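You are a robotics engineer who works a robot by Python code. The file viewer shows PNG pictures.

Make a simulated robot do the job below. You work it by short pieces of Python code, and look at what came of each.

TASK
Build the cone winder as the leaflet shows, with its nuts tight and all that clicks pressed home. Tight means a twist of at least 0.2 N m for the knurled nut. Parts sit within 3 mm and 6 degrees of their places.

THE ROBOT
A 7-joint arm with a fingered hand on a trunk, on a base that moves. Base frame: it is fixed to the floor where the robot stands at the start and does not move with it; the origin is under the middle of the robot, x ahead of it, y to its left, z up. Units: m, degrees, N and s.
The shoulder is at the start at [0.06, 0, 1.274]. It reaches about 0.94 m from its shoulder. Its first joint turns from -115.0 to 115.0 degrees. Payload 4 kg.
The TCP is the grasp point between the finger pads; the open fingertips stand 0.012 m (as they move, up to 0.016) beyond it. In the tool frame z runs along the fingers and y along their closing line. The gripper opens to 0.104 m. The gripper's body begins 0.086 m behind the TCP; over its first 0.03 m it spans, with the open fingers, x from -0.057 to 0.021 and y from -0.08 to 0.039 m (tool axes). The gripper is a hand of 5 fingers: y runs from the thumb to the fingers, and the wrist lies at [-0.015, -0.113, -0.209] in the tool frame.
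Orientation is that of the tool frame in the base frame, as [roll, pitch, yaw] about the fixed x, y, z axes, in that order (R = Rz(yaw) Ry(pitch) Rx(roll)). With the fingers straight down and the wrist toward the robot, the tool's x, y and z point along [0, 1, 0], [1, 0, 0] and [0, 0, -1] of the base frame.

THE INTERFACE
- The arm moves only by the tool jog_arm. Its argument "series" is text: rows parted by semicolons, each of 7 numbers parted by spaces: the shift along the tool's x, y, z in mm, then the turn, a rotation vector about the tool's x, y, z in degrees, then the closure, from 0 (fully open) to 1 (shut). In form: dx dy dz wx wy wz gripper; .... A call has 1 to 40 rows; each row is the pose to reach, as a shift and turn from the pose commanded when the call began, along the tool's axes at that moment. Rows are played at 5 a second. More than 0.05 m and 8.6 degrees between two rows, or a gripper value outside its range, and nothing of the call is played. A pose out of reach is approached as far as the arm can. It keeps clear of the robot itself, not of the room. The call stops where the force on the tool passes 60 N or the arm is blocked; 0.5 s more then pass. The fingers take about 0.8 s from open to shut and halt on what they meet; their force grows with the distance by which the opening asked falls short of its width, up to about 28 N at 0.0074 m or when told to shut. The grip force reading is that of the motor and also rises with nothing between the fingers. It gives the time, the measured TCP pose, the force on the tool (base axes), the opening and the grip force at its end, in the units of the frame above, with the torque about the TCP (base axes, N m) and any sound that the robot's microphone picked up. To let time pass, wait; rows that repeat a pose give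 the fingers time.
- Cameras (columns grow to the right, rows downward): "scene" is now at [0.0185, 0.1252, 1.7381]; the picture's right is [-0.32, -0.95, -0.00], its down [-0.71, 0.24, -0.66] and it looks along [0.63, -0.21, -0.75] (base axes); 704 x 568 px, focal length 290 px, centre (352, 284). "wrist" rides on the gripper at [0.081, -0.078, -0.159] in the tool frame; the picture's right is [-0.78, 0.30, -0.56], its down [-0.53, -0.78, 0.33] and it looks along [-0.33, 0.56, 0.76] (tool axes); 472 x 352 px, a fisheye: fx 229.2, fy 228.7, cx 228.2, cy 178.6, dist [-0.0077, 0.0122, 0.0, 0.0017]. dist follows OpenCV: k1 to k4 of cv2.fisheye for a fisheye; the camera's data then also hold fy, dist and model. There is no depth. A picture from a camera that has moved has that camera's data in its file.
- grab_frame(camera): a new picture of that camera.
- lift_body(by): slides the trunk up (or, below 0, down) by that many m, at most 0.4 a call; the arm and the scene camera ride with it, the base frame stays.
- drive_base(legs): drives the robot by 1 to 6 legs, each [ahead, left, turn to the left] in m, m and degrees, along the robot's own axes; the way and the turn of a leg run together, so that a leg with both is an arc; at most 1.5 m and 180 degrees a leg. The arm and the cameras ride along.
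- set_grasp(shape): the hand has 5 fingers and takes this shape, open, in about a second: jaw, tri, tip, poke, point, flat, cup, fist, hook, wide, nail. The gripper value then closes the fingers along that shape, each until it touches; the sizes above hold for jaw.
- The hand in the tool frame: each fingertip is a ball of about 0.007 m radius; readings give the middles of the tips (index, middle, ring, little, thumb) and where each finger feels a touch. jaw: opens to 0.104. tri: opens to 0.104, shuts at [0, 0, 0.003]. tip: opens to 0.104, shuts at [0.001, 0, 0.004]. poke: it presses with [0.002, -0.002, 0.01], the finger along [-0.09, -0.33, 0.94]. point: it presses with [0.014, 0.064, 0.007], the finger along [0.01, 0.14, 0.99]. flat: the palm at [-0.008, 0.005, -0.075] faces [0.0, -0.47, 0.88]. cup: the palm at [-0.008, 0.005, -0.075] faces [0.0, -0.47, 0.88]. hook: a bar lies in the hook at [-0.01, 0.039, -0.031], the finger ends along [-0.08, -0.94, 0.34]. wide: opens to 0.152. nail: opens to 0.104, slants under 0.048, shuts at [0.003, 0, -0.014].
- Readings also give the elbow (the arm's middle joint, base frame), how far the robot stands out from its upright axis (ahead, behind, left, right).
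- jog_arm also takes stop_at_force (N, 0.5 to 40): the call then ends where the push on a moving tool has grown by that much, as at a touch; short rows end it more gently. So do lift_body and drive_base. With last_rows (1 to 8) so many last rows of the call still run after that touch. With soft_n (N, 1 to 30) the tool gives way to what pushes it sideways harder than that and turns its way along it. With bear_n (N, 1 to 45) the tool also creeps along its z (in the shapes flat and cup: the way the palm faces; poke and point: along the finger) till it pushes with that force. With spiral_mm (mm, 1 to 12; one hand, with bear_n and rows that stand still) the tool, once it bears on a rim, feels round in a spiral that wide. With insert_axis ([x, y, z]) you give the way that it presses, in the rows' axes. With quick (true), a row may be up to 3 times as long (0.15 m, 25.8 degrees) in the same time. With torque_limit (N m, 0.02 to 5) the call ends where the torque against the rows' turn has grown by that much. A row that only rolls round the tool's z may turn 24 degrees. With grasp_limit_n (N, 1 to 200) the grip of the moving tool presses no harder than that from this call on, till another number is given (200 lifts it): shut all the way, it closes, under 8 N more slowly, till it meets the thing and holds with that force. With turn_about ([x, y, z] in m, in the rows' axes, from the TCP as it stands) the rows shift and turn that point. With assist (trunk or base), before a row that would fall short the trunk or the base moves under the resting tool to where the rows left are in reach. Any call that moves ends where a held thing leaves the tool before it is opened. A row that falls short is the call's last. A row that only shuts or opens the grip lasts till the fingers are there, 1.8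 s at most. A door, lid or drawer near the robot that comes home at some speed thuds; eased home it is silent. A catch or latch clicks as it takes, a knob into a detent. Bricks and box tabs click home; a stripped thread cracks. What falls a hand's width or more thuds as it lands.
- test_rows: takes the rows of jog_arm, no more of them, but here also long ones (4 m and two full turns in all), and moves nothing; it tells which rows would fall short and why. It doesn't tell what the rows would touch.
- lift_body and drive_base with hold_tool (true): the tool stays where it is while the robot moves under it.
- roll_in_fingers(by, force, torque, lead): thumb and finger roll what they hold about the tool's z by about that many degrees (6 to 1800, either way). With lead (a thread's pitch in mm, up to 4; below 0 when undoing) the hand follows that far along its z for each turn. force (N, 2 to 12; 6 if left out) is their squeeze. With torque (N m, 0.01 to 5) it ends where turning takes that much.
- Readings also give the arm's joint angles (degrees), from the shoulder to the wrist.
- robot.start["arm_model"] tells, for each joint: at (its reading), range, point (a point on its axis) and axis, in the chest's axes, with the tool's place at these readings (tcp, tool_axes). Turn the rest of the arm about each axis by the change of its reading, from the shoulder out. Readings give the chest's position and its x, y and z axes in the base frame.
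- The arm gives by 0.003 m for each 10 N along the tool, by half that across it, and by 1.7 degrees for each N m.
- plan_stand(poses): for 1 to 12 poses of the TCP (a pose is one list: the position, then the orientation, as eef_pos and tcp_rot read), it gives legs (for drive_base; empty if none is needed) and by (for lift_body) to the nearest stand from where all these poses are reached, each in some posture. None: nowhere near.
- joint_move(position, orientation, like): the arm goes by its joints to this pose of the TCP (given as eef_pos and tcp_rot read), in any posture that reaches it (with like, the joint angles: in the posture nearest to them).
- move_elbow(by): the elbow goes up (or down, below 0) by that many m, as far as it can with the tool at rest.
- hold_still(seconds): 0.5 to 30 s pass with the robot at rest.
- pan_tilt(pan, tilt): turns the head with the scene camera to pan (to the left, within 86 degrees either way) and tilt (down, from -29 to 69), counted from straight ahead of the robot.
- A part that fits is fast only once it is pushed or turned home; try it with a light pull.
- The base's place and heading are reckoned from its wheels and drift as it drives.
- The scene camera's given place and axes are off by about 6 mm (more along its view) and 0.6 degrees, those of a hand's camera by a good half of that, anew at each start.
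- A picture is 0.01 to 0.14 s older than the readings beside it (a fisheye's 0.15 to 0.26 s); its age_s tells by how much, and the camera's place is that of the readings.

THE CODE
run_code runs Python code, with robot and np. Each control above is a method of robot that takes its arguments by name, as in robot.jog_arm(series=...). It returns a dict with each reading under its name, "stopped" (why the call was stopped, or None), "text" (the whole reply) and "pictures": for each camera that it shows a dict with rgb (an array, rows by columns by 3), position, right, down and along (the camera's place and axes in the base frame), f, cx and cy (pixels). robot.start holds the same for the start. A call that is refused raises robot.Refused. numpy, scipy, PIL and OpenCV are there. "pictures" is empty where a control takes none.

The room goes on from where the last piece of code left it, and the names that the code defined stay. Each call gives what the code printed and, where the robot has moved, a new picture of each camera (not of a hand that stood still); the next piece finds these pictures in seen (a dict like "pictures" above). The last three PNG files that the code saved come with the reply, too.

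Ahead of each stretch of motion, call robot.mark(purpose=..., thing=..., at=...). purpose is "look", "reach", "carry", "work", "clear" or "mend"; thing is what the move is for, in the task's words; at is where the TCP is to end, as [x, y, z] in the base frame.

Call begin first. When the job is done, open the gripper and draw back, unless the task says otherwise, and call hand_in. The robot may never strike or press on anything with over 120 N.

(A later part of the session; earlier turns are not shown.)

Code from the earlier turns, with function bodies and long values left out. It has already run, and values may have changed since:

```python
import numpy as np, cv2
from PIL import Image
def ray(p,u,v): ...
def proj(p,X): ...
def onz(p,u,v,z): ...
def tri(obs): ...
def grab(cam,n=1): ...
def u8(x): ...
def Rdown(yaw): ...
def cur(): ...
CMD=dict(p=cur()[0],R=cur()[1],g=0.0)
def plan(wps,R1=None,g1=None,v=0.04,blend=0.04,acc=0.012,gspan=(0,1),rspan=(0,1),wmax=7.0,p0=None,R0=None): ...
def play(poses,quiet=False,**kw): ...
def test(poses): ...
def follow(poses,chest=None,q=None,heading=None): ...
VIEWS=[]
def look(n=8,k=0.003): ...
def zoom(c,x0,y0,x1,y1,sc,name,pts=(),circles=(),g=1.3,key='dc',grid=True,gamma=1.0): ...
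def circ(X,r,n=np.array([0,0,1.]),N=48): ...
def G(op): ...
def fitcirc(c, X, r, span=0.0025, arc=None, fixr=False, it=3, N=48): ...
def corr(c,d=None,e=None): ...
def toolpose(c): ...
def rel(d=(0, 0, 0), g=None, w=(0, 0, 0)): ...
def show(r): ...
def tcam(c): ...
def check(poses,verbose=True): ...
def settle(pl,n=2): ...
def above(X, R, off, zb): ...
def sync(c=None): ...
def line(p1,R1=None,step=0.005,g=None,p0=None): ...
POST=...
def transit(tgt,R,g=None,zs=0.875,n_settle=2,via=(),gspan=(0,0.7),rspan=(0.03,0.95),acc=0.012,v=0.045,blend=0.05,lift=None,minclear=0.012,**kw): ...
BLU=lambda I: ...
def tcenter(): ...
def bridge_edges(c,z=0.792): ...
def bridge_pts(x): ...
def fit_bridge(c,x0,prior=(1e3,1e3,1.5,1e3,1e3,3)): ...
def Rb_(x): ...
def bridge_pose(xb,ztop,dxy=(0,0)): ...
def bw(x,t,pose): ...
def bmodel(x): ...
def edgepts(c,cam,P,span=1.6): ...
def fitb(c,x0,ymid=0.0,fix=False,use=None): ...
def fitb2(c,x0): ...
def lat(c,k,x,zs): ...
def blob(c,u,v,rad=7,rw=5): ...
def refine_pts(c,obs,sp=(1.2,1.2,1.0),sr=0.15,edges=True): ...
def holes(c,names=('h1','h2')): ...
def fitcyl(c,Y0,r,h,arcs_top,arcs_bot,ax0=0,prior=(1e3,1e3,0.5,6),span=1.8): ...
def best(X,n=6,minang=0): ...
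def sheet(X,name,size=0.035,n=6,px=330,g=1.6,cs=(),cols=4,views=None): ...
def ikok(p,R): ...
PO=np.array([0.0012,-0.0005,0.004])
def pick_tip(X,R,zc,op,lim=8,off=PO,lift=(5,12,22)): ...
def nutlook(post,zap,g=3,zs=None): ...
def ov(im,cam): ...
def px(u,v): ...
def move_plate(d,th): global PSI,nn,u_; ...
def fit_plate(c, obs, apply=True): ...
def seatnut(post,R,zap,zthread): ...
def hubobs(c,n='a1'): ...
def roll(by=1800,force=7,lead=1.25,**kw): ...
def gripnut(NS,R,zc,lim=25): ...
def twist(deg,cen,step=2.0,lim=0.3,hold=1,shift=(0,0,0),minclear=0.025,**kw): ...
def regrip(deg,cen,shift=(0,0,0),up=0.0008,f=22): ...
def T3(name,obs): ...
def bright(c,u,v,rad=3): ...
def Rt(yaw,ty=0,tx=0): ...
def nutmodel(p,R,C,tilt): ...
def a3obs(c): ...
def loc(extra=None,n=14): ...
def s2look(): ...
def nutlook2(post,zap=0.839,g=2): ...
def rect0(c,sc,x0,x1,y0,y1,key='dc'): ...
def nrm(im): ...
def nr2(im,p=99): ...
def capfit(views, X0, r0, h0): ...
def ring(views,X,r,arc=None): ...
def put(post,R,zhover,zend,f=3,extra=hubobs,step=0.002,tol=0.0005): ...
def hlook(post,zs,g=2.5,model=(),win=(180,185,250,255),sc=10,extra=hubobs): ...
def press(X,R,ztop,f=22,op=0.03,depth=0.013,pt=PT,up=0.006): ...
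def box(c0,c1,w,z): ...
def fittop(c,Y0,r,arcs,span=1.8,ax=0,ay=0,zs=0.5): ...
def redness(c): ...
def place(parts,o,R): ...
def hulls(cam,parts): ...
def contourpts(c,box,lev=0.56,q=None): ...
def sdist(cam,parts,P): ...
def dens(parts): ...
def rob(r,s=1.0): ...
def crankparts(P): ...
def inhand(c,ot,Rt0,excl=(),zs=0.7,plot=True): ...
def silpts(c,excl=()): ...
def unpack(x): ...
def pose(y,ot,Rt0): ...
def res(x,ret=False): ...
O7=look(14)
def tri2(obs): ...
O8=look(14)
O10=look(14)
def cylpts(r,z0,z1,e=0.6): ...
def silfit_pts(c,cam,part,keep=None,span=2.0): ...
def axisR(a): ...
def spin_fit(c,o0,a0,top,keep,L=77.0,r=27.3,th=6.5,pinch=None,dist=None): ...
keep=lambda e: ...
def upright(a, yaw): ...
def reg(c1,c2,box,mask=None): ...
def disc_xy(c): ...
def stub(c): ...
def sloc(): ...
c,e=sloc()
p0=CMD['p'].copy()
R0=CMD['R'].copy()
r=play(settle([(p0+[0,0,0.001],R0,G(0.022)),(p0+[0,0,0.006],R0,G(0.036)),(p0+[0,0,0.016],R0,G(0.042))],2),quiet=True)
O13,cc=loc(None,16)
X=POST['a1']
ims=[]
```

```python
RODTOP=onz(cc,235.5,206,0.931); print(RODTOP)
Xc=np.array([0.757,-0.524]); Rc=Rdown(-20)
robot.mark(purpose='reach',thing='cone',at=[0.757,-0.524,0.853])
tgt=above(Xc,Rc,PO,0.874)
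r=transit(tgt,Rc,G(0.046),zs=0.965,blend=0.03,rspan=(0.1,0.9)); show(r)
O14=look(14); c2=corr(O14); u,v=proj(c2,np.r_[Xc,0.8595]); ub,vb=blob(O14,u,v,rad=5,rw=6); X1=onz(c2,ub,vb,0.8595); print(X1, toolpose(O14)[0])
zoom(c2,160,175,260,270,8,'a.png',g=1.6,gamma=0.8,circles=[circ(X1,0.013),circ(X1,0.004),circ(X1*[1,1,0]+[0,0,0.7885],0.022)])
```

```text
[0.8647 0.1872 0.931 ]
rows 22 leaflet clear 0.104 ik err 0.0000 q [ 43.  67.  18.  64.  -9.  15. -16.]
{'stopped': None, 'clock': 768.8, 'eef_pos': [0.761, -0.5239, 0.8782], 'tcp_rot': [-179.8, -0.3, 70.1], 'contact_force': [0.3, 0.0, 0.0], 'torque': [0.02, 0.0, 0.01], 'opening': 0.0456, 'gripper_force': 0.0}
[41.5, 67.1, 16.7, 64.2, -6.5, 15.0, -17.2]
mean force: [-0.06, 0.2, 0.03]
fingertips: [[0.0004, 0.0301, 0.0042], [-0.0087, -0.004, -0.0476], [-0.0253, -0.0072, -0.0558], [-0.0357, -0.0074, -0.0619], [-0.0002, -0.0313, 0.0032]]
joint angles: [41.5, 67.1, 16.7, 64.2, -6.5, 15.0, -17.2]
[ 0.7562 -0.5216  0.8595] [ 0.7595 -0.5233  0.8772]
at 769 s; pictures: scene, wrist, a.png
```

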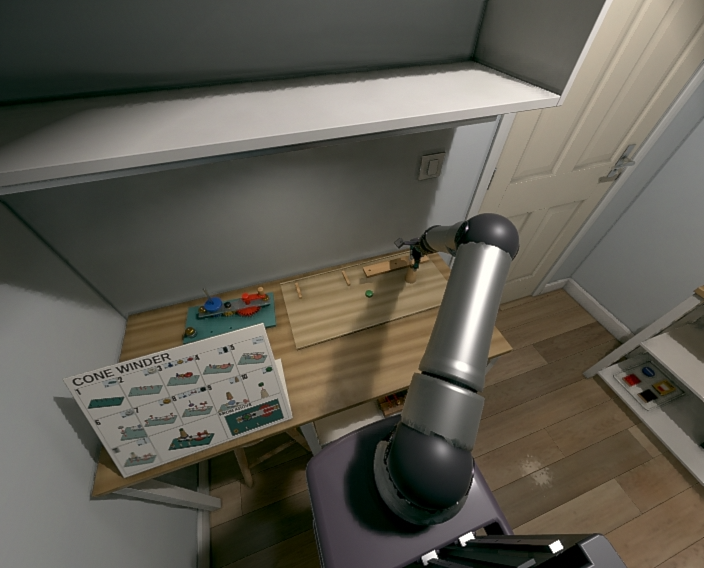

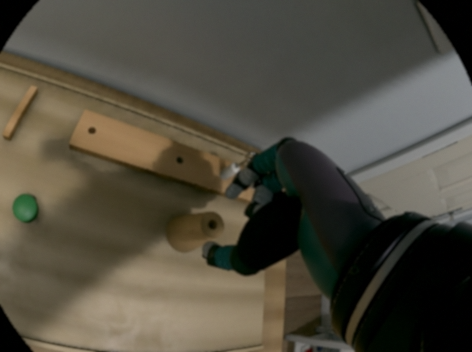

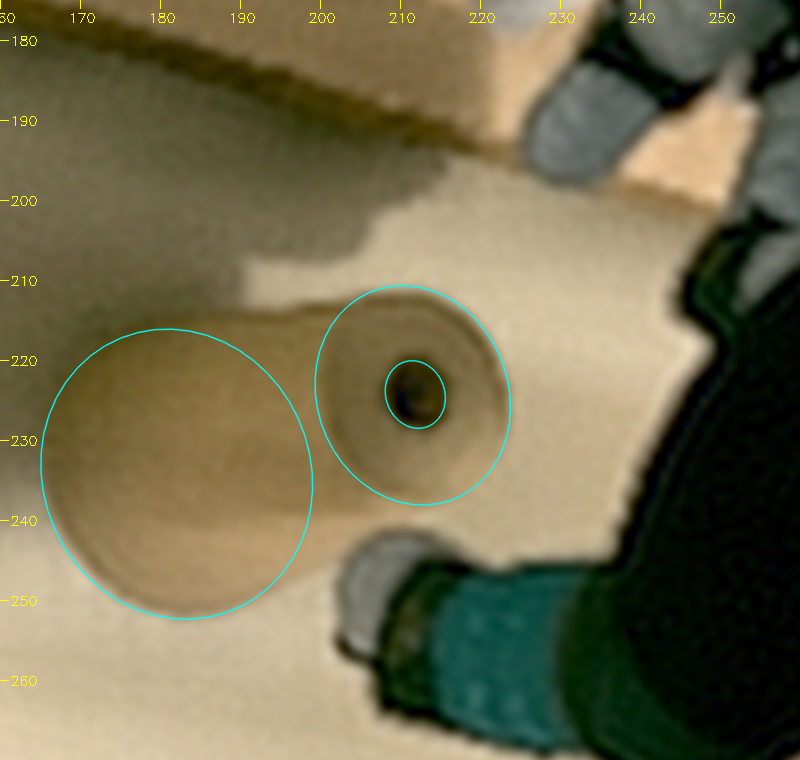

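```python
sync(O14)
r=pick_tip([0.7565,-0.522],Rc,0.848,0.042,lim=10,lift=None); tcenter()
O15=look(12)
robot.mark(purpose='carry',thing='cone',at=[0.864,0.187,0.918])
r=play(settle([rel((0,0,-k)) for k in (4,12,24)],2)); show(r); tcenter()
O16=look(14)
Image.fromarray(np.hstack([zoom(corr(c_),165,180,265,270,7,None,g=1.8,gamma=0.8) for c_ in (O15,O16)])).save('a.png')
```

```text
[0.7582, -0.5252, 0.8522] [-0.1, -0.4, -0.1] None None [[-0.0005, 0.0281, 0.0042], [-0.008, -0.0039, -0.0467], [-0.0245, -0.0073, -0.0554], [-0.0361, -0.0078, -0.0606], [-0.0003, -0.0296, 0.0022]]
{'stopped': None, 'clock': 772.3, 'eef_pos': [0.7582, -0.5252, 0.8522], 'tcp_rot': [-179.8, -0.1, 70.0], 'contact_force': [0.3, -0.6, -0.7], 'torque': [0.0, 0.01, 0.0], 'opening': 0.0212, 'gripper_force': 10.0}
mean force: [-0.17, 0.03, 0.13]
fingertips: [[-0.0008, 0.0155, 0.0036], [-0.0081, -0.0033, -0.0571], [-0.025, -0.0059, -0.0638], [-0.035, -0.0062, -0.0688], [0.0001, -0.0209, 0.0034]]
touch: [[-0.0009, 0.0129, 0.0052], -, -, -, [0.0, -0.0142, 0.0031]]
joint angles: [41.8, 69.9, 16.9, 63.4, -6.8, 13.0, -18.0]
touch mid [-0.4 -0.7  4.2]
{'stopped': None, 'clock': 773.5, 'eef_pos': [0.7568, -0.5252, 0.8764], 'tcp_rot': [-179.8, -0.1, 70.0], 'contact_force': [-0.1, 0.5, -1.2], 'torque': [0.0, 0.01, 0.02], 'opening': 0.0212, 'gripper_force': 10.0}
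mean force: [-0.4, -0.08, -0.02]
fingertips: [[-0.0008, 0.0155, 0.0036], [-0.0081, -0.0015, -0.0583], [-0.026, -0.0054, -0.0653], [-0.0369, -0.0049, -0.0698], [0.0001, -0.0209, 0.0034]]
touch: [[0.0, 0.0112, 0.0051], -, -, -, [-0.0008, -0.015, 0.0034]]
joint angles: [41.9, 67.0, 16.8, 64.9, -6.5, 14.5, -17.5]
touch mid [-0.4 -1.9  4.2]
at 774 s; pictures: scene, wrist, a.png
```

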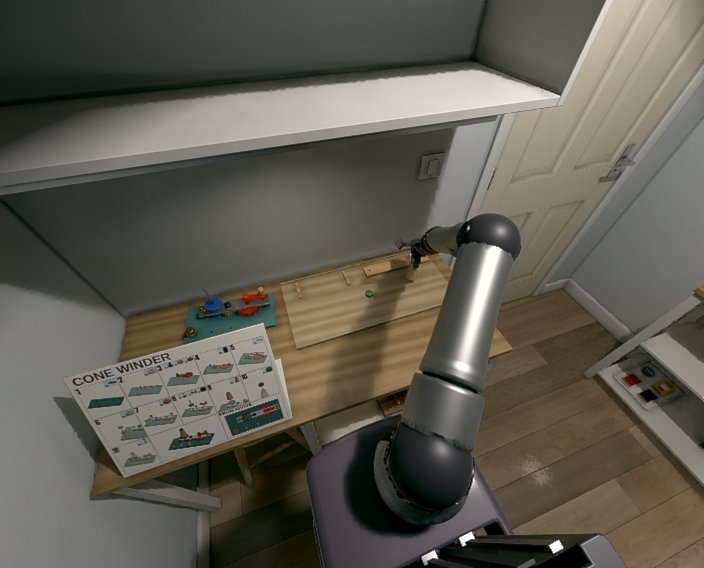

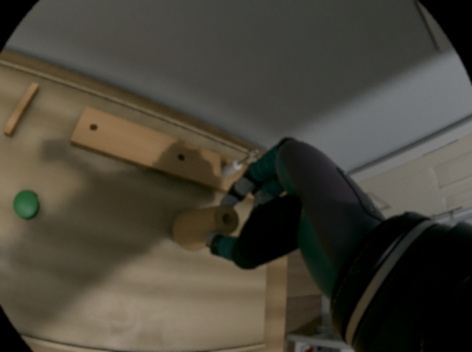

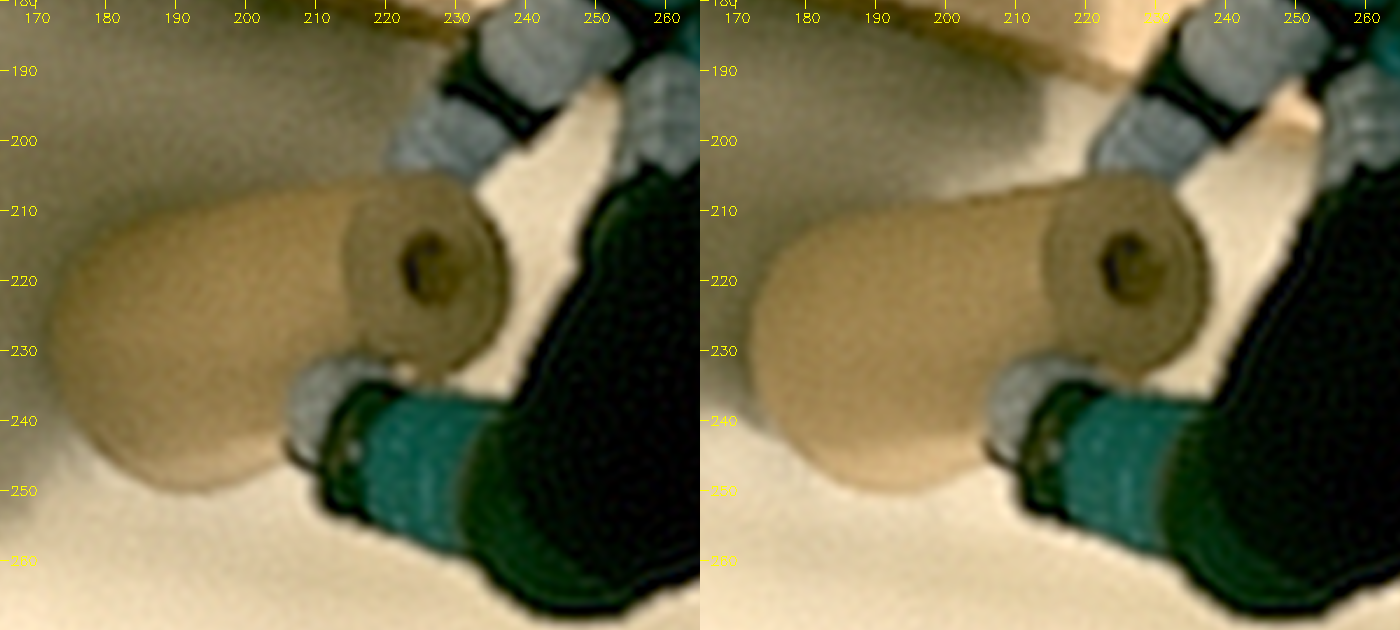

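```python
def cone_fit(c,zt=-0.0063,H=0.070):
    cam=tcam(c); xb,mb=fittop(c,[-0.5,-1.5,(zt+H)*1e3],21.8,[(-75,75)],span=2.5,zs=0.5); xt,mt=fittop(c,[-0.5,-2,zt*1e3],12.6,[(-30,50),(130,220)],span=2.0,zs=0.5)
    a=xt[:3]-xb[:3]; a/=np.linalg.norm(a); print('base',xb.round(1),'top',xt.round(1),'axis',a.round(3))
    return xb[:3]*1e-3,a,zoom(cam,165,180,265,270,7,None,g=1.8,gamma=0.8,circles=[circ(xb[:3]*1e-3,xb[3]*1e-3),circ(xt[:3]*1e-3,xt[3]*1e-3),circ(xt[:3]*1e-3,0.004)])
A=cone_fit(O15); B=cone_fit(O16); Image.fromarray(np.hstack([A[2],B[2]])).save('a.png'); print(toolpose(O15)[0],toolpose(O15)[1][2])
```

```text
base [-1.  -3.4 63.7 22. ] top [ 0.4 -2.9 -6.3 12.4] axis [ 0.02   0.008 -1.   ]
base [ 1.  -3.1 63.7 22. ] top [ 0.5 -2.7 -6.3 12.5] axis [-0.008  0.005 -1.   ]
[ 0.7569 -0.5246  0.8538] [ 0.0012 -0.0006 -1.    ]
at 774 s; pictures: a.png
```

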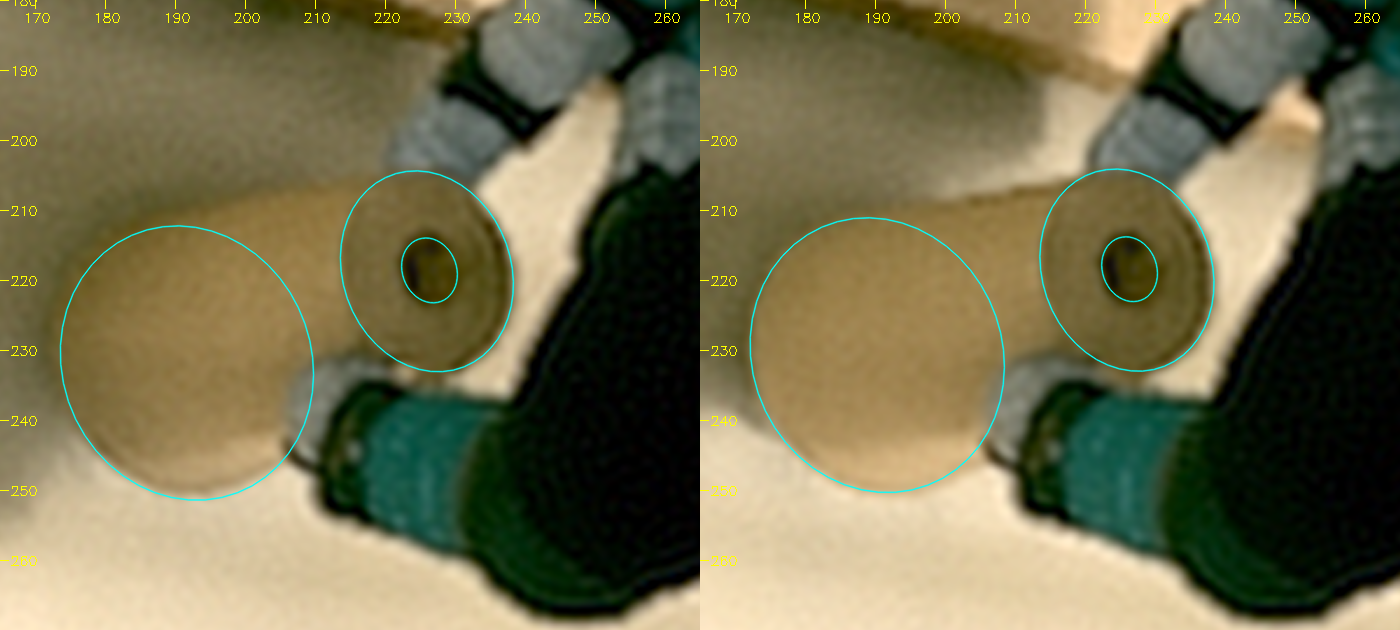

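```python
OFF=np.array([0.2,-2.6,64.7])*1e-3; Rc2=Rdown(12); XR=np.array([0.8645,0.1874])
tgt=above(XR,Rc2,OFF,0.942)
pl=plan([[0.757,-0.52,0.93],[0.83,0.0,1.02],[tgt[0],tgt[1],1.02],tgt],Rc2,None,v=0.045,blend=0.05,acc=0.012,rspan=(0.1,0.85))
o=follow(pl); d,e=check(pl); print(np.array(o[-1][2]).round(3)); print(max(np.array(x[2])[:,2].max() for x in o)); print(test(pl))
print(np.array([p for p,_,_ in pl]).round(3))
```

```text
rows 21 leaflet clear 0.158 ik err 0.0001 q [-32.  67.  -5.  38.  -9.  39.  21.]
[[ 0.173 -0.154  1.071]
 [ 0.173 -0.154  1.171]
 [ 0.258 -0.107  1.212]
 [ 0.455  0.002  1.307]
 [ 0.553  0.049  1.278]
 [ 0.759  0.149  1.216]
 [ 0.8    0.158  1.16 ]]
1.4188643749105005
every row is in reach
fingertips at the last pose, as now bent (base frame): [[0.881, 0.19, 1.002], [0.865, 0.179, 1.064], [0.866, 0.161, 1.071], [0.868, 0.15, 1.076], [0.845, 0.183, 1.003]]
[[ 0.757 -0.523  0.887]
 [ 0.757 -0.52   0.91 ]
 [ 0.76  -0.496  0.932]
 [ 0.766 -0.455  0.941]
 [ 0.772 -0.413  0.948]
 [ 0.778 -0.372  0.956]
 [ 0.784 -0.33   0.963]
 [ 0.79  -0.288  0.97 ]
 [ 0.795 -0.247  0.977]
 [ 0.801 -0.205  0.985]
 [ 0.807 -0.163  0.992]
 [ 0.813 -0.122  0.999]
 [ 0.819 -0.08   1.006]
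 [ 0.825 -0.038  1.013]
 [ 0.831  0.003  1.018]
 [ 0.839  0.045  1.02 ]
 [ 0.847  0.087  1.02 ]
 [ 0.855  0.129  1.02 ]
 [ 0.862  0.162  1.019]
 [ 0.866  0.184  1.016]
 [ 0.867  0.188  1.007]]
at 774 s; pictures: scene, wrist
```

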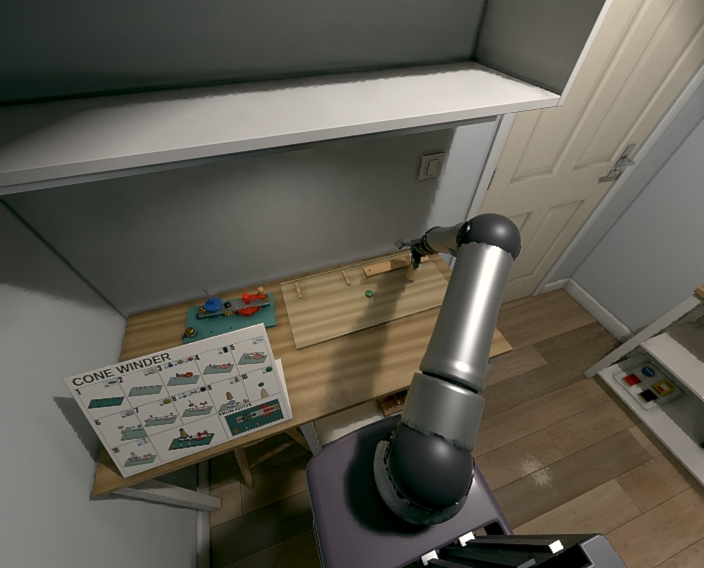

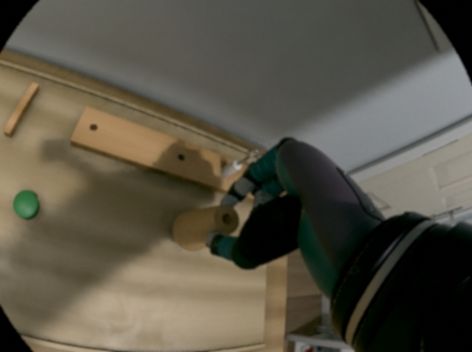

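```python
S=grab('scene',2)
o_,d_=ray(S,280,89); X=o_+d_*(0.955-o_[0])/d_[0]; print(X)
for uv in ((100,168),(280,135),(450,109),(555,96)): print(onz(S,*uv,X[2]).round(3))
for x in o[::3]: print(np.array(x[2])[3:6].round(2).tolist())
```

```text
[ 0.955  -0.1716  1.4244]
[0.671 0.167 1.424]
[ 0.688 -0.111  1.424]
[ 0.686 -0.469  1.424]
[ 0.667 -0.74   1.424]
[[0.4, -0.38, 1.32], [0.48, -0.42, 1.25], [0.64, -0.5, 1.1]]
[[0.4, -0.33, 1.37], [0.48, -0.36, 1.3], [0.65, -0.43, 1.15]]
[[0.41, -0.27, 1.4], [0.49, -0.28, 1.33], [0.67, -0.32, 1.17]]
[[0.42, -0.19, 1.42], [0.5, -0.2, 1.35], [0.69, -0.21, 1.19]]
[[0.42, -0.13, 1.42], [0.51, -0.12, 1.35], [0.71, -0.1, 1.22]]
[[0.43, -0.07, 1.39], [0.53, -0.05, 1.34], [0.73, 0.01, 1.23]]
[[0.45, -0.01, 1.33], [0.55, 0.03, 1.3], [0.75, 0.12, 1.23]]
at 774 s; pictures: none, as the robot has not moved
```

```python
r=play(settle(pl,2)); show(r); tcenter()
O17,cc=loc(None,16); print('err',((CMD['p']+CMD['R']@OFF-np.r_[XR,0.942])*1e3).round(1))
B=cone_fit(O17,-0.0053)
X=POST['a1']
Image.fromarray(np.hstack([zoom(cc,135,180,235,270,7,None,g=2.2,gamma=0.7,circles=[circ(np.r_[X,0.8535],0.0275),circ(np.r_[X,0.8535],0.0033),circ(np.r_[X,0.931],0.0033),circ(np.r_[POST['s1'],0.84],0.0135)]),B[2]])).save('a.png')
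```

```text
{'stopped': None, 'clock': 779.1, 'eef_pos': [0.8646, 0.1865, 1.0059], 'tcp_rot': [179.9, 0.1, 102.1], 'contact_force': [0.4, 0.0, -0.1], 'torque': [0.03, 0.0, 0.0], 'opening': 0.0212, 'gripper_force': 10.0}
mean force: [-0.11, -0.13, -0.51]
fingertips: [[-0.0008, 0.0155, 0.0036], [-0.0081, -0.0015, -0.0583], [-0.0256, -0.0039, -0.0647], [-0.0369, -0.0049, -0.0698], [0.0003, -0.0209, 0.0029]]
touch: [[0.0002, 0.0121, 0.0047], -, -, -, [0.0009, -0.0155, 0.003]]
joint angles: [-31.9, 66.0, -3.7, 40.2, -10.1, 38.2, 22.0]
touch mid [ 0.6 -1.7  3.8]
refine_pts 23 [-1.21  0.13  1.16 -0.09  0.06 -0.01] [array([-0.1, -0.1]), array([-0. ,  0.1])] tcp shift [-1.4 -0.1  1.1]
err [-2.3 -0.7 -1. ]
base [-1.7 -2.7 64.7 23.8] top [ 0.1 -2.  -5.3 12.9] axis [ 0.025  0.01  -1.   ]
at 779 s; pictures: scene, wrist, a.png
```

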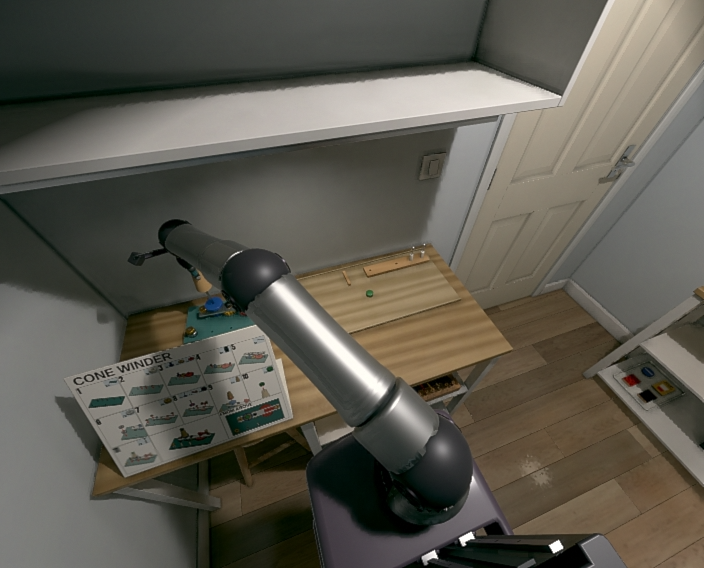

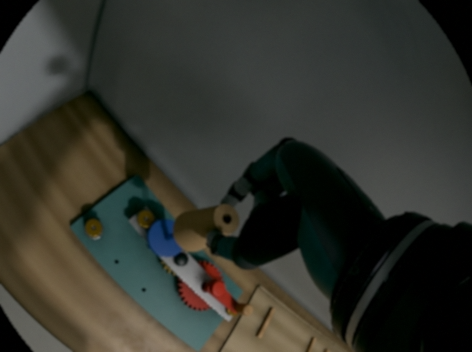

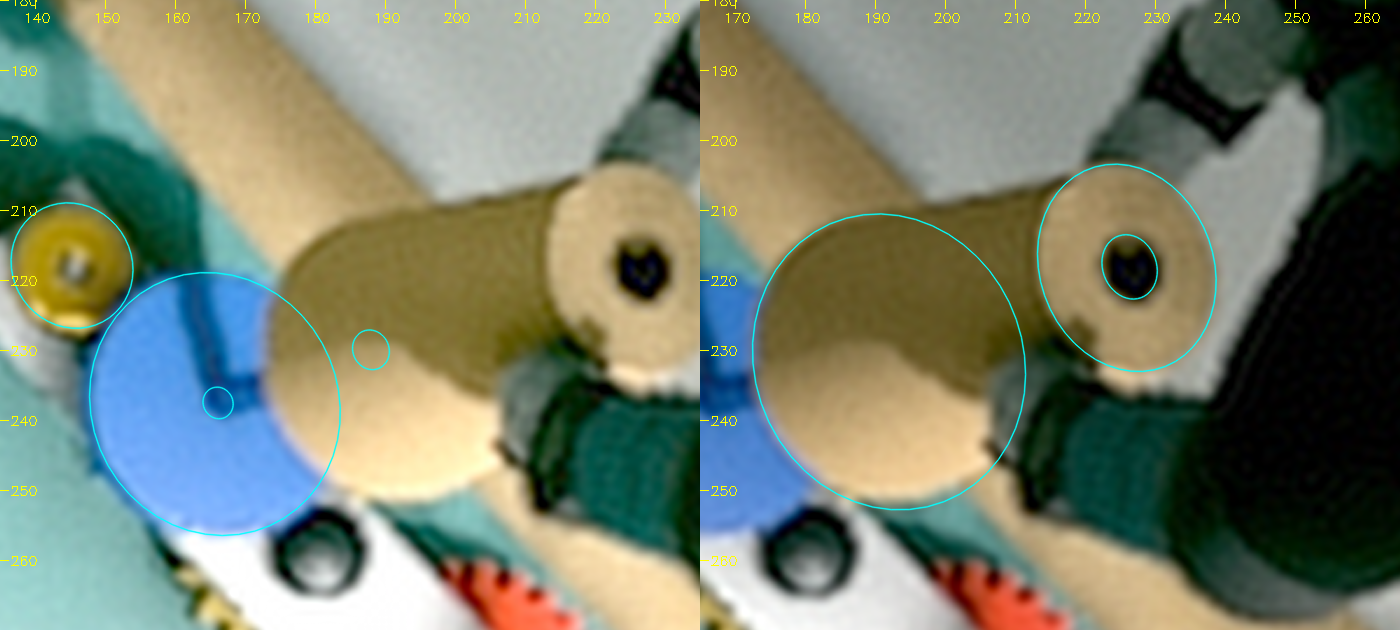

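```python
OFF=np.array([-0.4,-2.8,64.7])*1e-3
e0=CMD['p']+CMD['R']@OFF-np.r_[XR,0.938]
p1=above(XR,Rc2,OFF,0.938); p1[:2]+=0.2*e0[:2]
r=play(settle([(p1,Rc2,1.0)],2),quiet=True)
c,cc=loc(None,16); err=CMD['p']+CMD['R']@OFF-np.r_[XR,0.938]; print('err',(err*1e3).round(1),r['contact_force'])
if np.hypot(*err[:2])<0.002:
    pa=above(XR,Rc2,OFF,0.9365); pb=above(XR,Rc2,OFF,0.926); pc=above(XR,Rc2,OFF,0.8525)
    for q in (pa,pb): q[:2]+=0.3*err[:2]
    r=play([(pa,Rc2,1.0)]+line(pb,Rc2,0.002,p0=pa)+line(pc,Rc2,0.005,p0=pb)+[(pc,Rc2,1.0)],stop_at_force=2.5); show(r); print('base z',(cur()[0]+Rc2@OFF)[2])
O18,cc=loc(None,14); print('err',((CMD['p']+CMD['R']@OFF-np.r_[XR,0])*1e3).round(1))
Image.fromarray(np.hstack([zoom(cc,155,180,255,270,7,None,g=2.2,gamma=0.7,circles=cs) for cs in ((),[circ(np.r_[X,0.8535],0.0275),circ(np.r_[X,0.8535],0.022),circ(np.r_[X,0.931],0.0033),circ(np.r_[X,0.9235],0.0125)])])).save('a.png')
```

```text
refine_pts 20 [ 0.14 -1.64 -0.38 -0.1   0.02 -0.03] [array([ 0.1, -0.1]), array([0.1, 0. ])] tcp shift [ 0.  -2.  -0.3]
err [-0.9 -1.1  0.5] [1.2, -0.5, -0.3]
{'stopped': "stopped in row 23: the force on the tool changed by as much as was asked; the commanded pose now lies on the row's line, as far along as the tool got", 'clock': 785.5, 'eef_pos': [0.8689, 0.1886, 0.9193], 'tcp_rot': [180.0, 0.2, 102.1], 'contact_force': [0.3, -0.4, 1.3], 'torque': [-0.01, -0.04, -0.05], 'opening': 0.0213, 'gripper_force': 10.4}
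fingertips: [[-0.0008, 0.0155, 0.0036], [-0.0081, -0.0015, -0.0583], [-0.0256, -0.0039, -0.0647], [-0.0369, -0.0049, -0.0698], [0.0003, -0.0209, 0.0029]]
touch: [[-0.0004, 0.0128, 0.005], -, -, -, [0.0002, -0.0147, 0.0033]]
joint angles: [-32.2, 74.5, -4.9, 38.2, -10.4, 32.0, 24.1]
stopped in row 23: the force on the tool changed by as much as was asked; the commanded pose now lies on the row's line, as far along as the tool got
base z 0.8546
refine_pts 30 [ 0.39 -0.13  0.18 -0.13  0.03 -0.05] [array([ 0.1, -0.3]), array([-0., -0.])] tcp shift [ 0.3 -0.6  0.3]
err [  0.8  -0.  855. ]
at 785 s; pictures: scene, wrist, a.png
```

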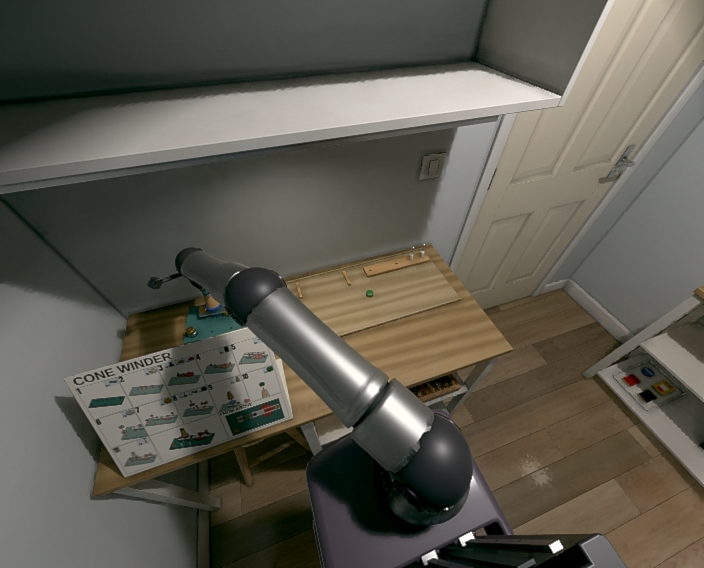

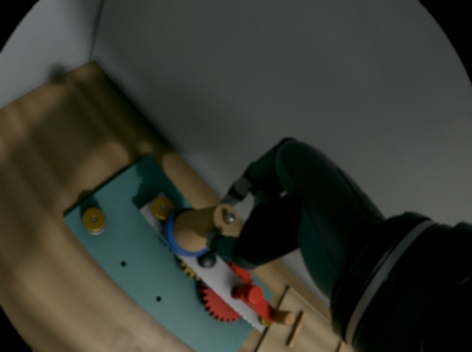

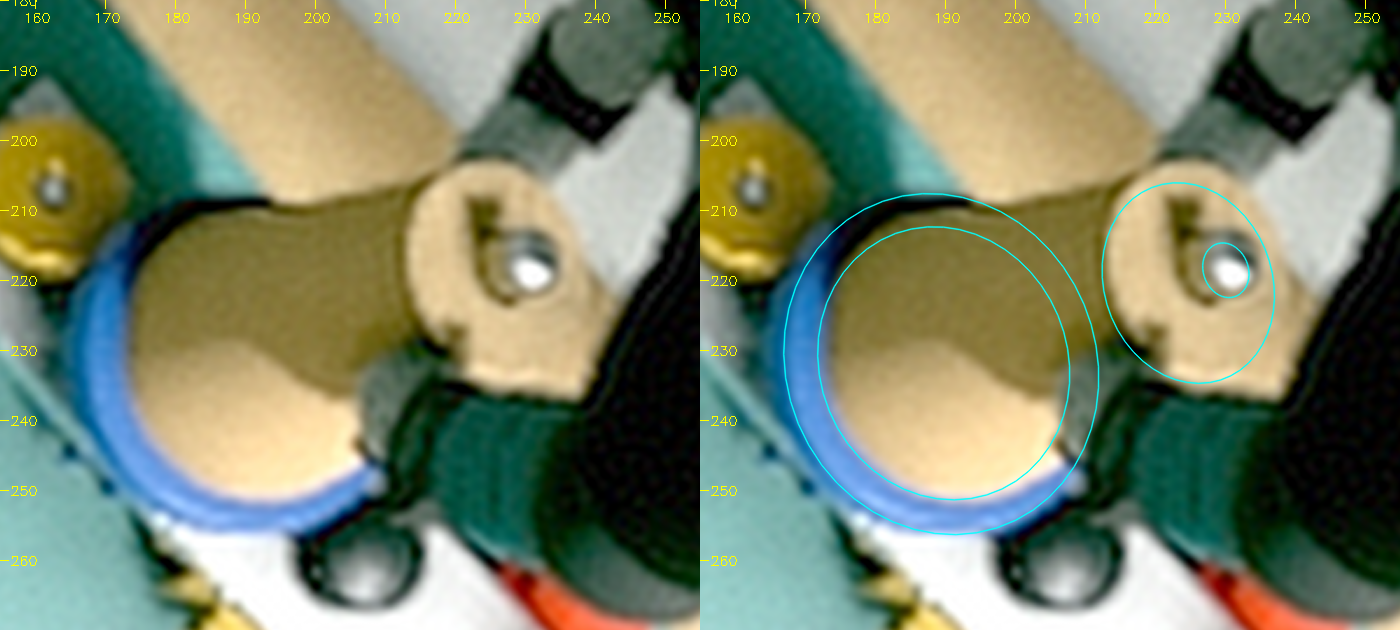

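```python
robot.mark(purpose='clear',thing='cone',at=[0.868,0.188,0.95])
p0=CMD['p'].copy(); R0=CMD['R'].copy()
r=play(settle([(p0,R0,G(0.036)),(p0+[0,0,0.006],R0,G(0.044)),(p0+[0,0,0.018],R0,G(0.046))],2),quiet=True); print(r['stopped'],r['contact_force'],r.get('touch'))
O19,cc=loc(None,16)
Image.fromarray(np.hstack([zoom(cc,155,180,255,270,7,None,g=2.2,gamma=0.7,circles=cs) for cs in ((),[circ(np.r_[X,0.8545],0.0275),circ(np.r_[X,0.8545],0.022),circ(np.r_[X,0.931],0.0033),circ(np.r_[X,0.9245],0.0125)])])).save('a.png')
Xg=np.array([0.7477,-0.3415]); cand=[]
for i,c_ in enumerate(VIEWS):
    c2=corr(c_); u,v=proj(c2,np.r_[Xg,0.797]); d=np.linalg.norm(c2['position']-np.r_[Xg,0.797])
    if 25<u<450 and 25<v<330 and d<0.3 and c_['avg'][int(v),int(u),1]>1.4*c_['avg'][int(v),int(u),0] and c_['avg'][int(v),int(u),1]>1.3*c_['avg'][int(v),int(u),2]: cand.append((i,round(d,2),round(np.degrees(np.arcsin((c2['position'][2]-0.797)/d)))))
print(cand)
ims=[]
for i,d,el in sorted(cand,key=lambda x:x[2])[:4]+sorted(cand,key=lambda x:x[1])[:4]:
    c2=corr(VIEWS[i]); u,v=proj(c2,np.r_[Xg,0.797]); ims.append(zoom(c2,u-25,v-25,u+25,v+25,7,None,g=2.0,gamma=0.7,circles=[circ(np.r_[Xg,0.7885],0.0135),circ(np.r_[Xg,0.80],0.0135)])[:349,:349])
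Image.fromarray(np.vstack([np.hstack(ims[:4]),np.hstack(ims[4:])])).save('b.png')
```

```text
None [-0.2, -0.8, 0.0] None
refine_pts 29 [-0.74  0.41 -0.11 -0.09  0.09 -0.1 ] [array([ 0. , -0.3]), array([-0.2, -0.1])] tcp shift [-1.1 -0.  -0.2]
[(19, np.float64(0.18), 74), (20, np.float64(0.18), 73), (44, np.float64(0.21), 75), (47, np.float64(0.25), 54), (50, np.float64(0.22), 51), (51, np.float64(0.2), 47), (52, np.float64(0.21), 49), (53, np.float64(0.22), 51), (73, np.float64(0.29), 43), (105, np.float64(0.21), 55), (121, np.float64(0.21), 86), (122, np.float64(0.18), 85), (123, np.float64(0.22), 85), (131, np.float64(0.28), 68), (141, np.float64(0.26), 70), (143, np.float64(0.26), 70)]
at 787 s; pictures: scene, wrist, a.png, b.png
```

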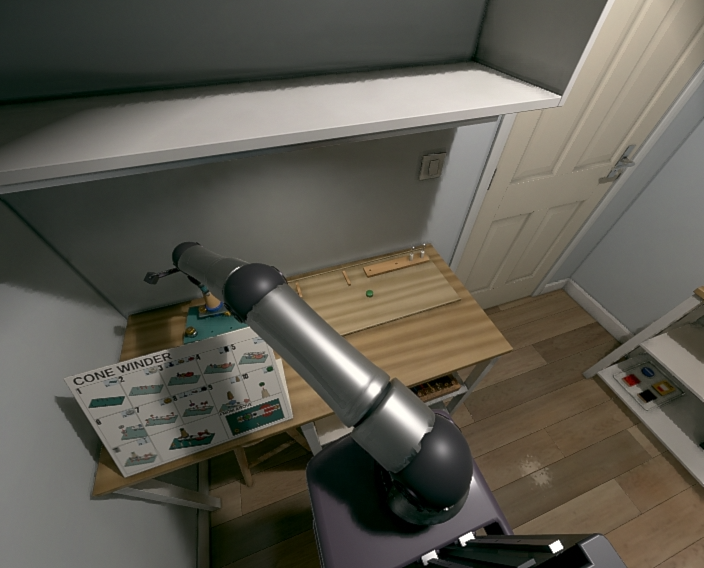

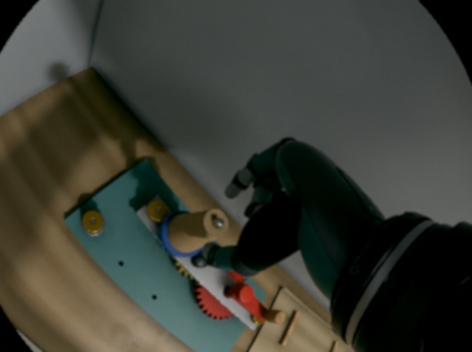

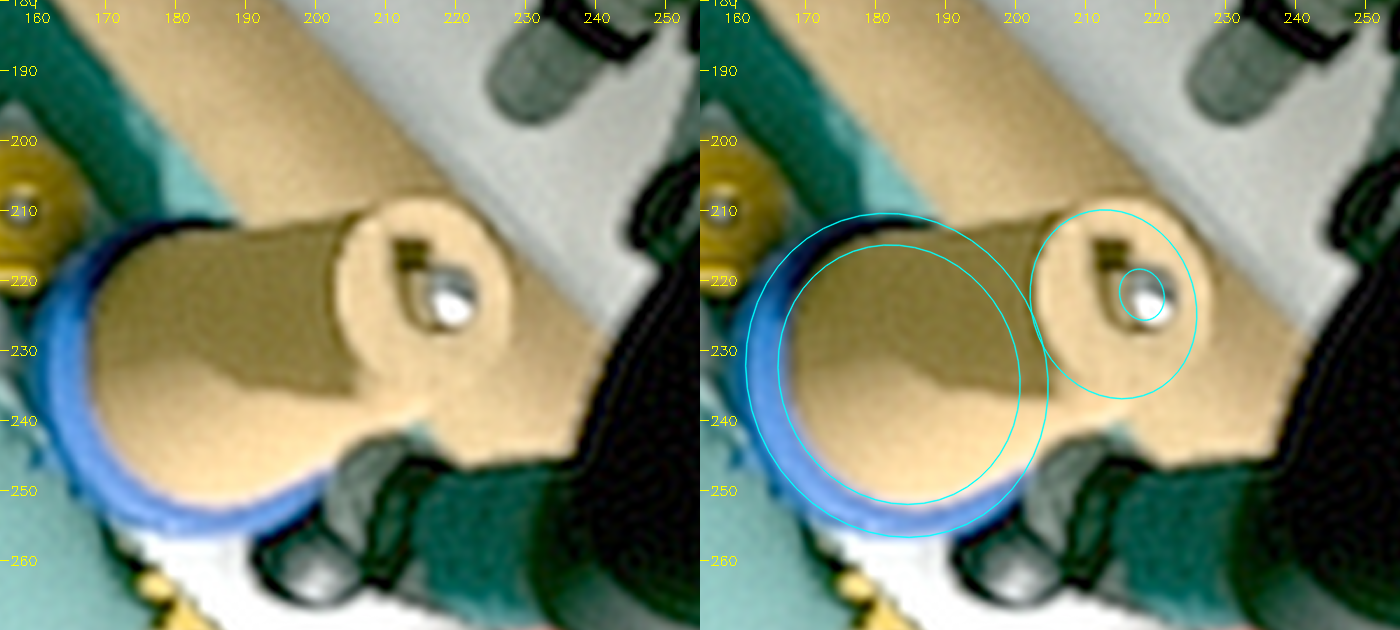

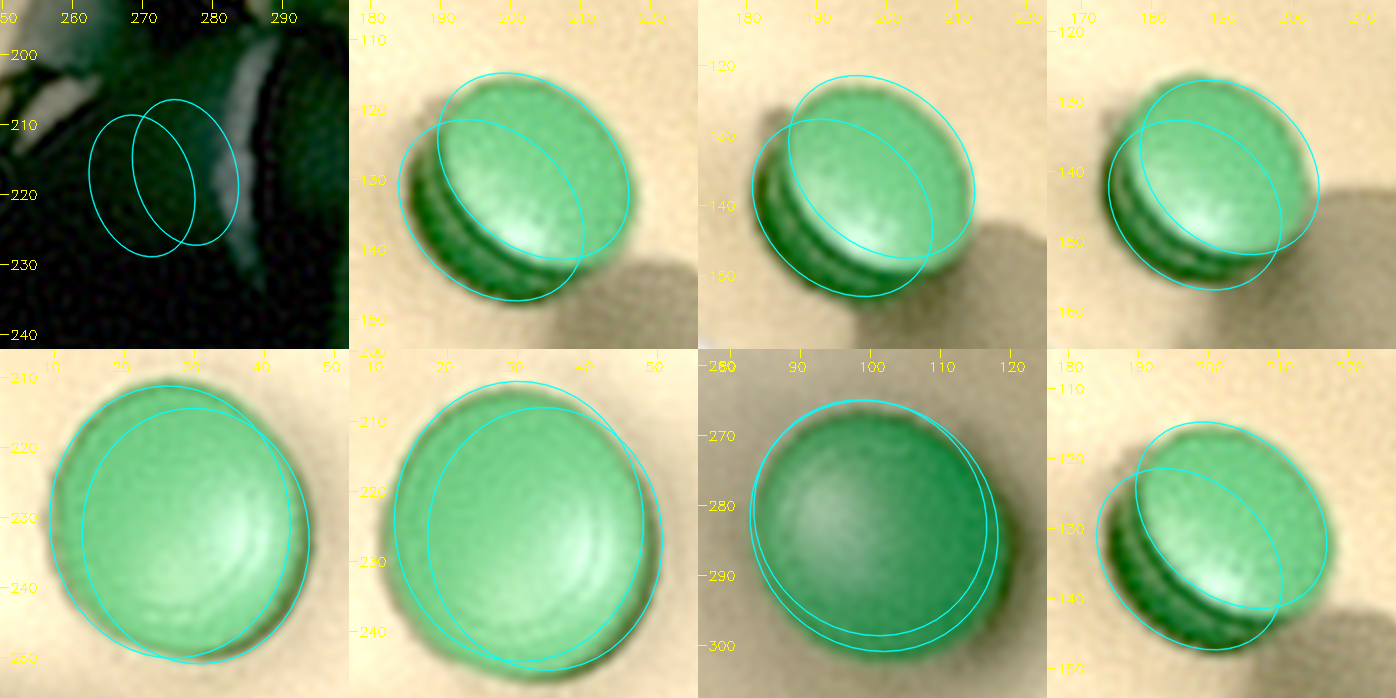

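```python
print(onz(cc,219.3,222.2,0.932),onz(cc,219.3,222.2,0.933),onz(cc,215,222,0.9255))
Rg=Rdown(-8); Xg=np.array([0.7477,-0.342])
robot.mark(purpose='reach',thing='green cap',at=[0.748,-0.342,0.80])
tgt=above(Xg,Rg,PO,0.816)
pl=plan([[CMD['p'][0],CMD['p'][1],0.968],[0.83,0.0,0.945],[tgt[0],tgt[1],0.865],tgt],Rg,G(0.044),v=0.045,blend=0.04,acc=0.012,rspan=(0.1,0.85)); d,e=check(pl); assert d>0.025
print(np.array([p for p,_,_ in pl[:6]]).round(3))
r=play(settle(pl,2)); show(r)
O20=look(14); c2=corr(O20); X1,r1,e1=fitcirc(c2,np.r_[Xg,0.7985],0.0135,span=0.003); print(X1,r1,e1,toolpose(O20)[0])
u,v=proj(c2,X1); Image.fromarray(np.hstack([zoom(c2,u-30,v-30,u+30,v+30,10,None,g=2.0,gamma=0.7,circles=cs) for cs in ((),[circ(X1*[1,1,0]+[0,0,0.7885],0.0135),circ(X1,0.0135)])])).save('a.png')
```

```text
[0.8644 0.187  0.932 ] [0.8639 0.1874 0.933 ] [0.8652 0.1882 0.9255]
rows 17 leaflet clear 0.115 ik err 0.0001 q [ 28.  65.  13.  84. -21.  -4.   0.]
[[0.868 0.188 0.948]
 [0.866 0.175 0.964]
 [0.859 0.141 0.962]
 [0.85  0.099 0.957]
 [0.842 0.057 0.952]
 [0.833 0.015 0.946]]
{'stopped': None, 'clock': 791.8, 'eef_pos': [0.7491, -0.3427, 0.8185], 'tcp_rot': [179.9, 0.0, 82.1], 'contact_force': [0.0, -0.3, 0.5], 'torque': [0.0, 0.01, -0.02], 'opening': 0.044, 'gripper_force': 0.1}
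mean force: [0.19, -0.19, -0.07]
fingertips: [[0.0003, 0.0288, 0.004], [-0.0096, -0.0039, -0.0471], [-0.0254, -0.0067, -0.0549], [-0.0361, -0.008, -0.0626], [-0.0002, -0.0301, 0.0031]]
joint angles: [27.5, 64.5, 12.4, 84.5, -20.0, -3.9, -0.7]
[ 0.7471 -0.3415  0.7985] 0.013602188738382934 0.20352943215783031 [ 0.7486 -0.3427  0.8189]
at 792 s; pictures: scene, wrist, a.png
```

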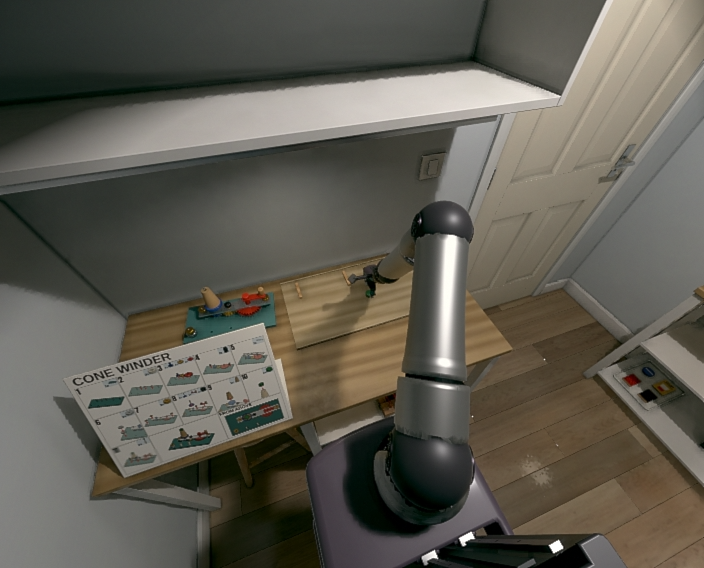

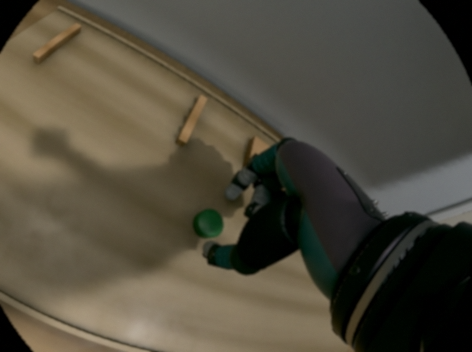

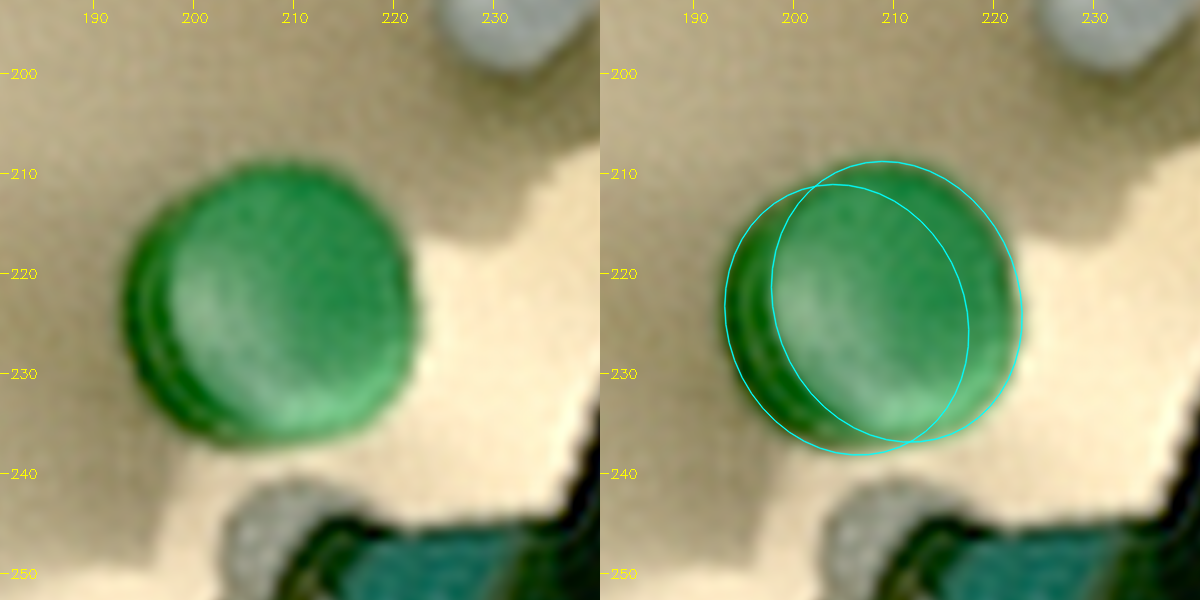

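```python
sync(O20)
r=pick_tip([0.7471,-0.3415],Rg,0.7955,0.042,lim=8,off=np.array([0.0002,-0.0018,0.004]),lift=None); tcenter()
O21=look(12)
robot.mark(purpose='carry',thing='green cap',at=[0.866,0.187,0.938])
r=play(settle([rel((0,0,-k)) for k in (4,12,24)],2)); show(r); tcenter()
O22=look(14)
Image.fromarray(np.hstack([zoom(corr(c_),190,190,250,250,12,None,g=2.0,gamma=0.7) for c_ in (O21,O22)])).save('a.png'); print(toolpose(O21)[0])
```

```text
[0.7496, -0.3411, 0.7997] [-1.2, 0.7, -0.1] None None [[0.0001, 0.0284, 0.0037], [-0.0094, -0.0026, -0.0473], [-0.0253, -0.008, -0.0549], [-0.0376, -0.0077, -0.0608], [0.0, -0.0282, 0.0027]]
{'stopped': None, 'clock': 795.0, 'eef_pos': [0.7494, -0.341, 0.7995], 'tcp_rot': [179.9, 0.0, 82.1], 'contact_force': [1.0, 0.0, -1.0], 'torque': [0.0, 0.0, 0.03], 'opening': 0.0244, 'gripper_force': 7.7}
mean force: [0.13, 0.03, 0.16]
fingertips: [[0.0001, 0.0166, 0.0043], [-0.0078, -0.0037, -0.058], [-0.0248, -0.0059, -0.0643], [-0.036, -0.0072, -0.0682], [-0.0003, -0.0199, 0.0032]]
touch: [[-0.0003, 0.0136, 0.0039], -, -, -, [-0.0014, -0.0142, 0.0032]]
joint angles: [26.7, 67.0, 11.6, 83.3, -19.7, -5.3, -0.7]
touch mid [-0.8 -0.3  3.6]
{'stopped': None, 'clock': 796.1, 'eef_pos': [0.7491, -0.3397, 0.8227], 'tcp_rot': [179.8, 0.0, 82.1], 'contact_force': [0.0, -0.1, 0.0], 'torque': [0.0, -0.01, 0.0], 'opening': 0.0244, 'gripper_force': 7.7}
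mean force: [0.22, 0.06, 0.8]
fingertips: [[0.0001, 0.0166, 0.0043], [-0.009, -0.0015, -0.058], [-0.0259, -0.0054, -0.0647], [-0.0371, -0.0064, -0.0696], [-0.0011, -0.0204, 0.0029]]
touch: [[0.0007, 0.013, 0.0045], -, -, -, [-0.0014, -0.0145, 0.0029]]
joint angles: [27.1, 63.9, 12.3, 84.9, -19.6, -3.8, -0.6]
touch mid [-0.4 -0.8  3.7]
[ 0.7485 -0.3413  0.8005]
at 796 s; pictures: scene, wrist, a.png
```

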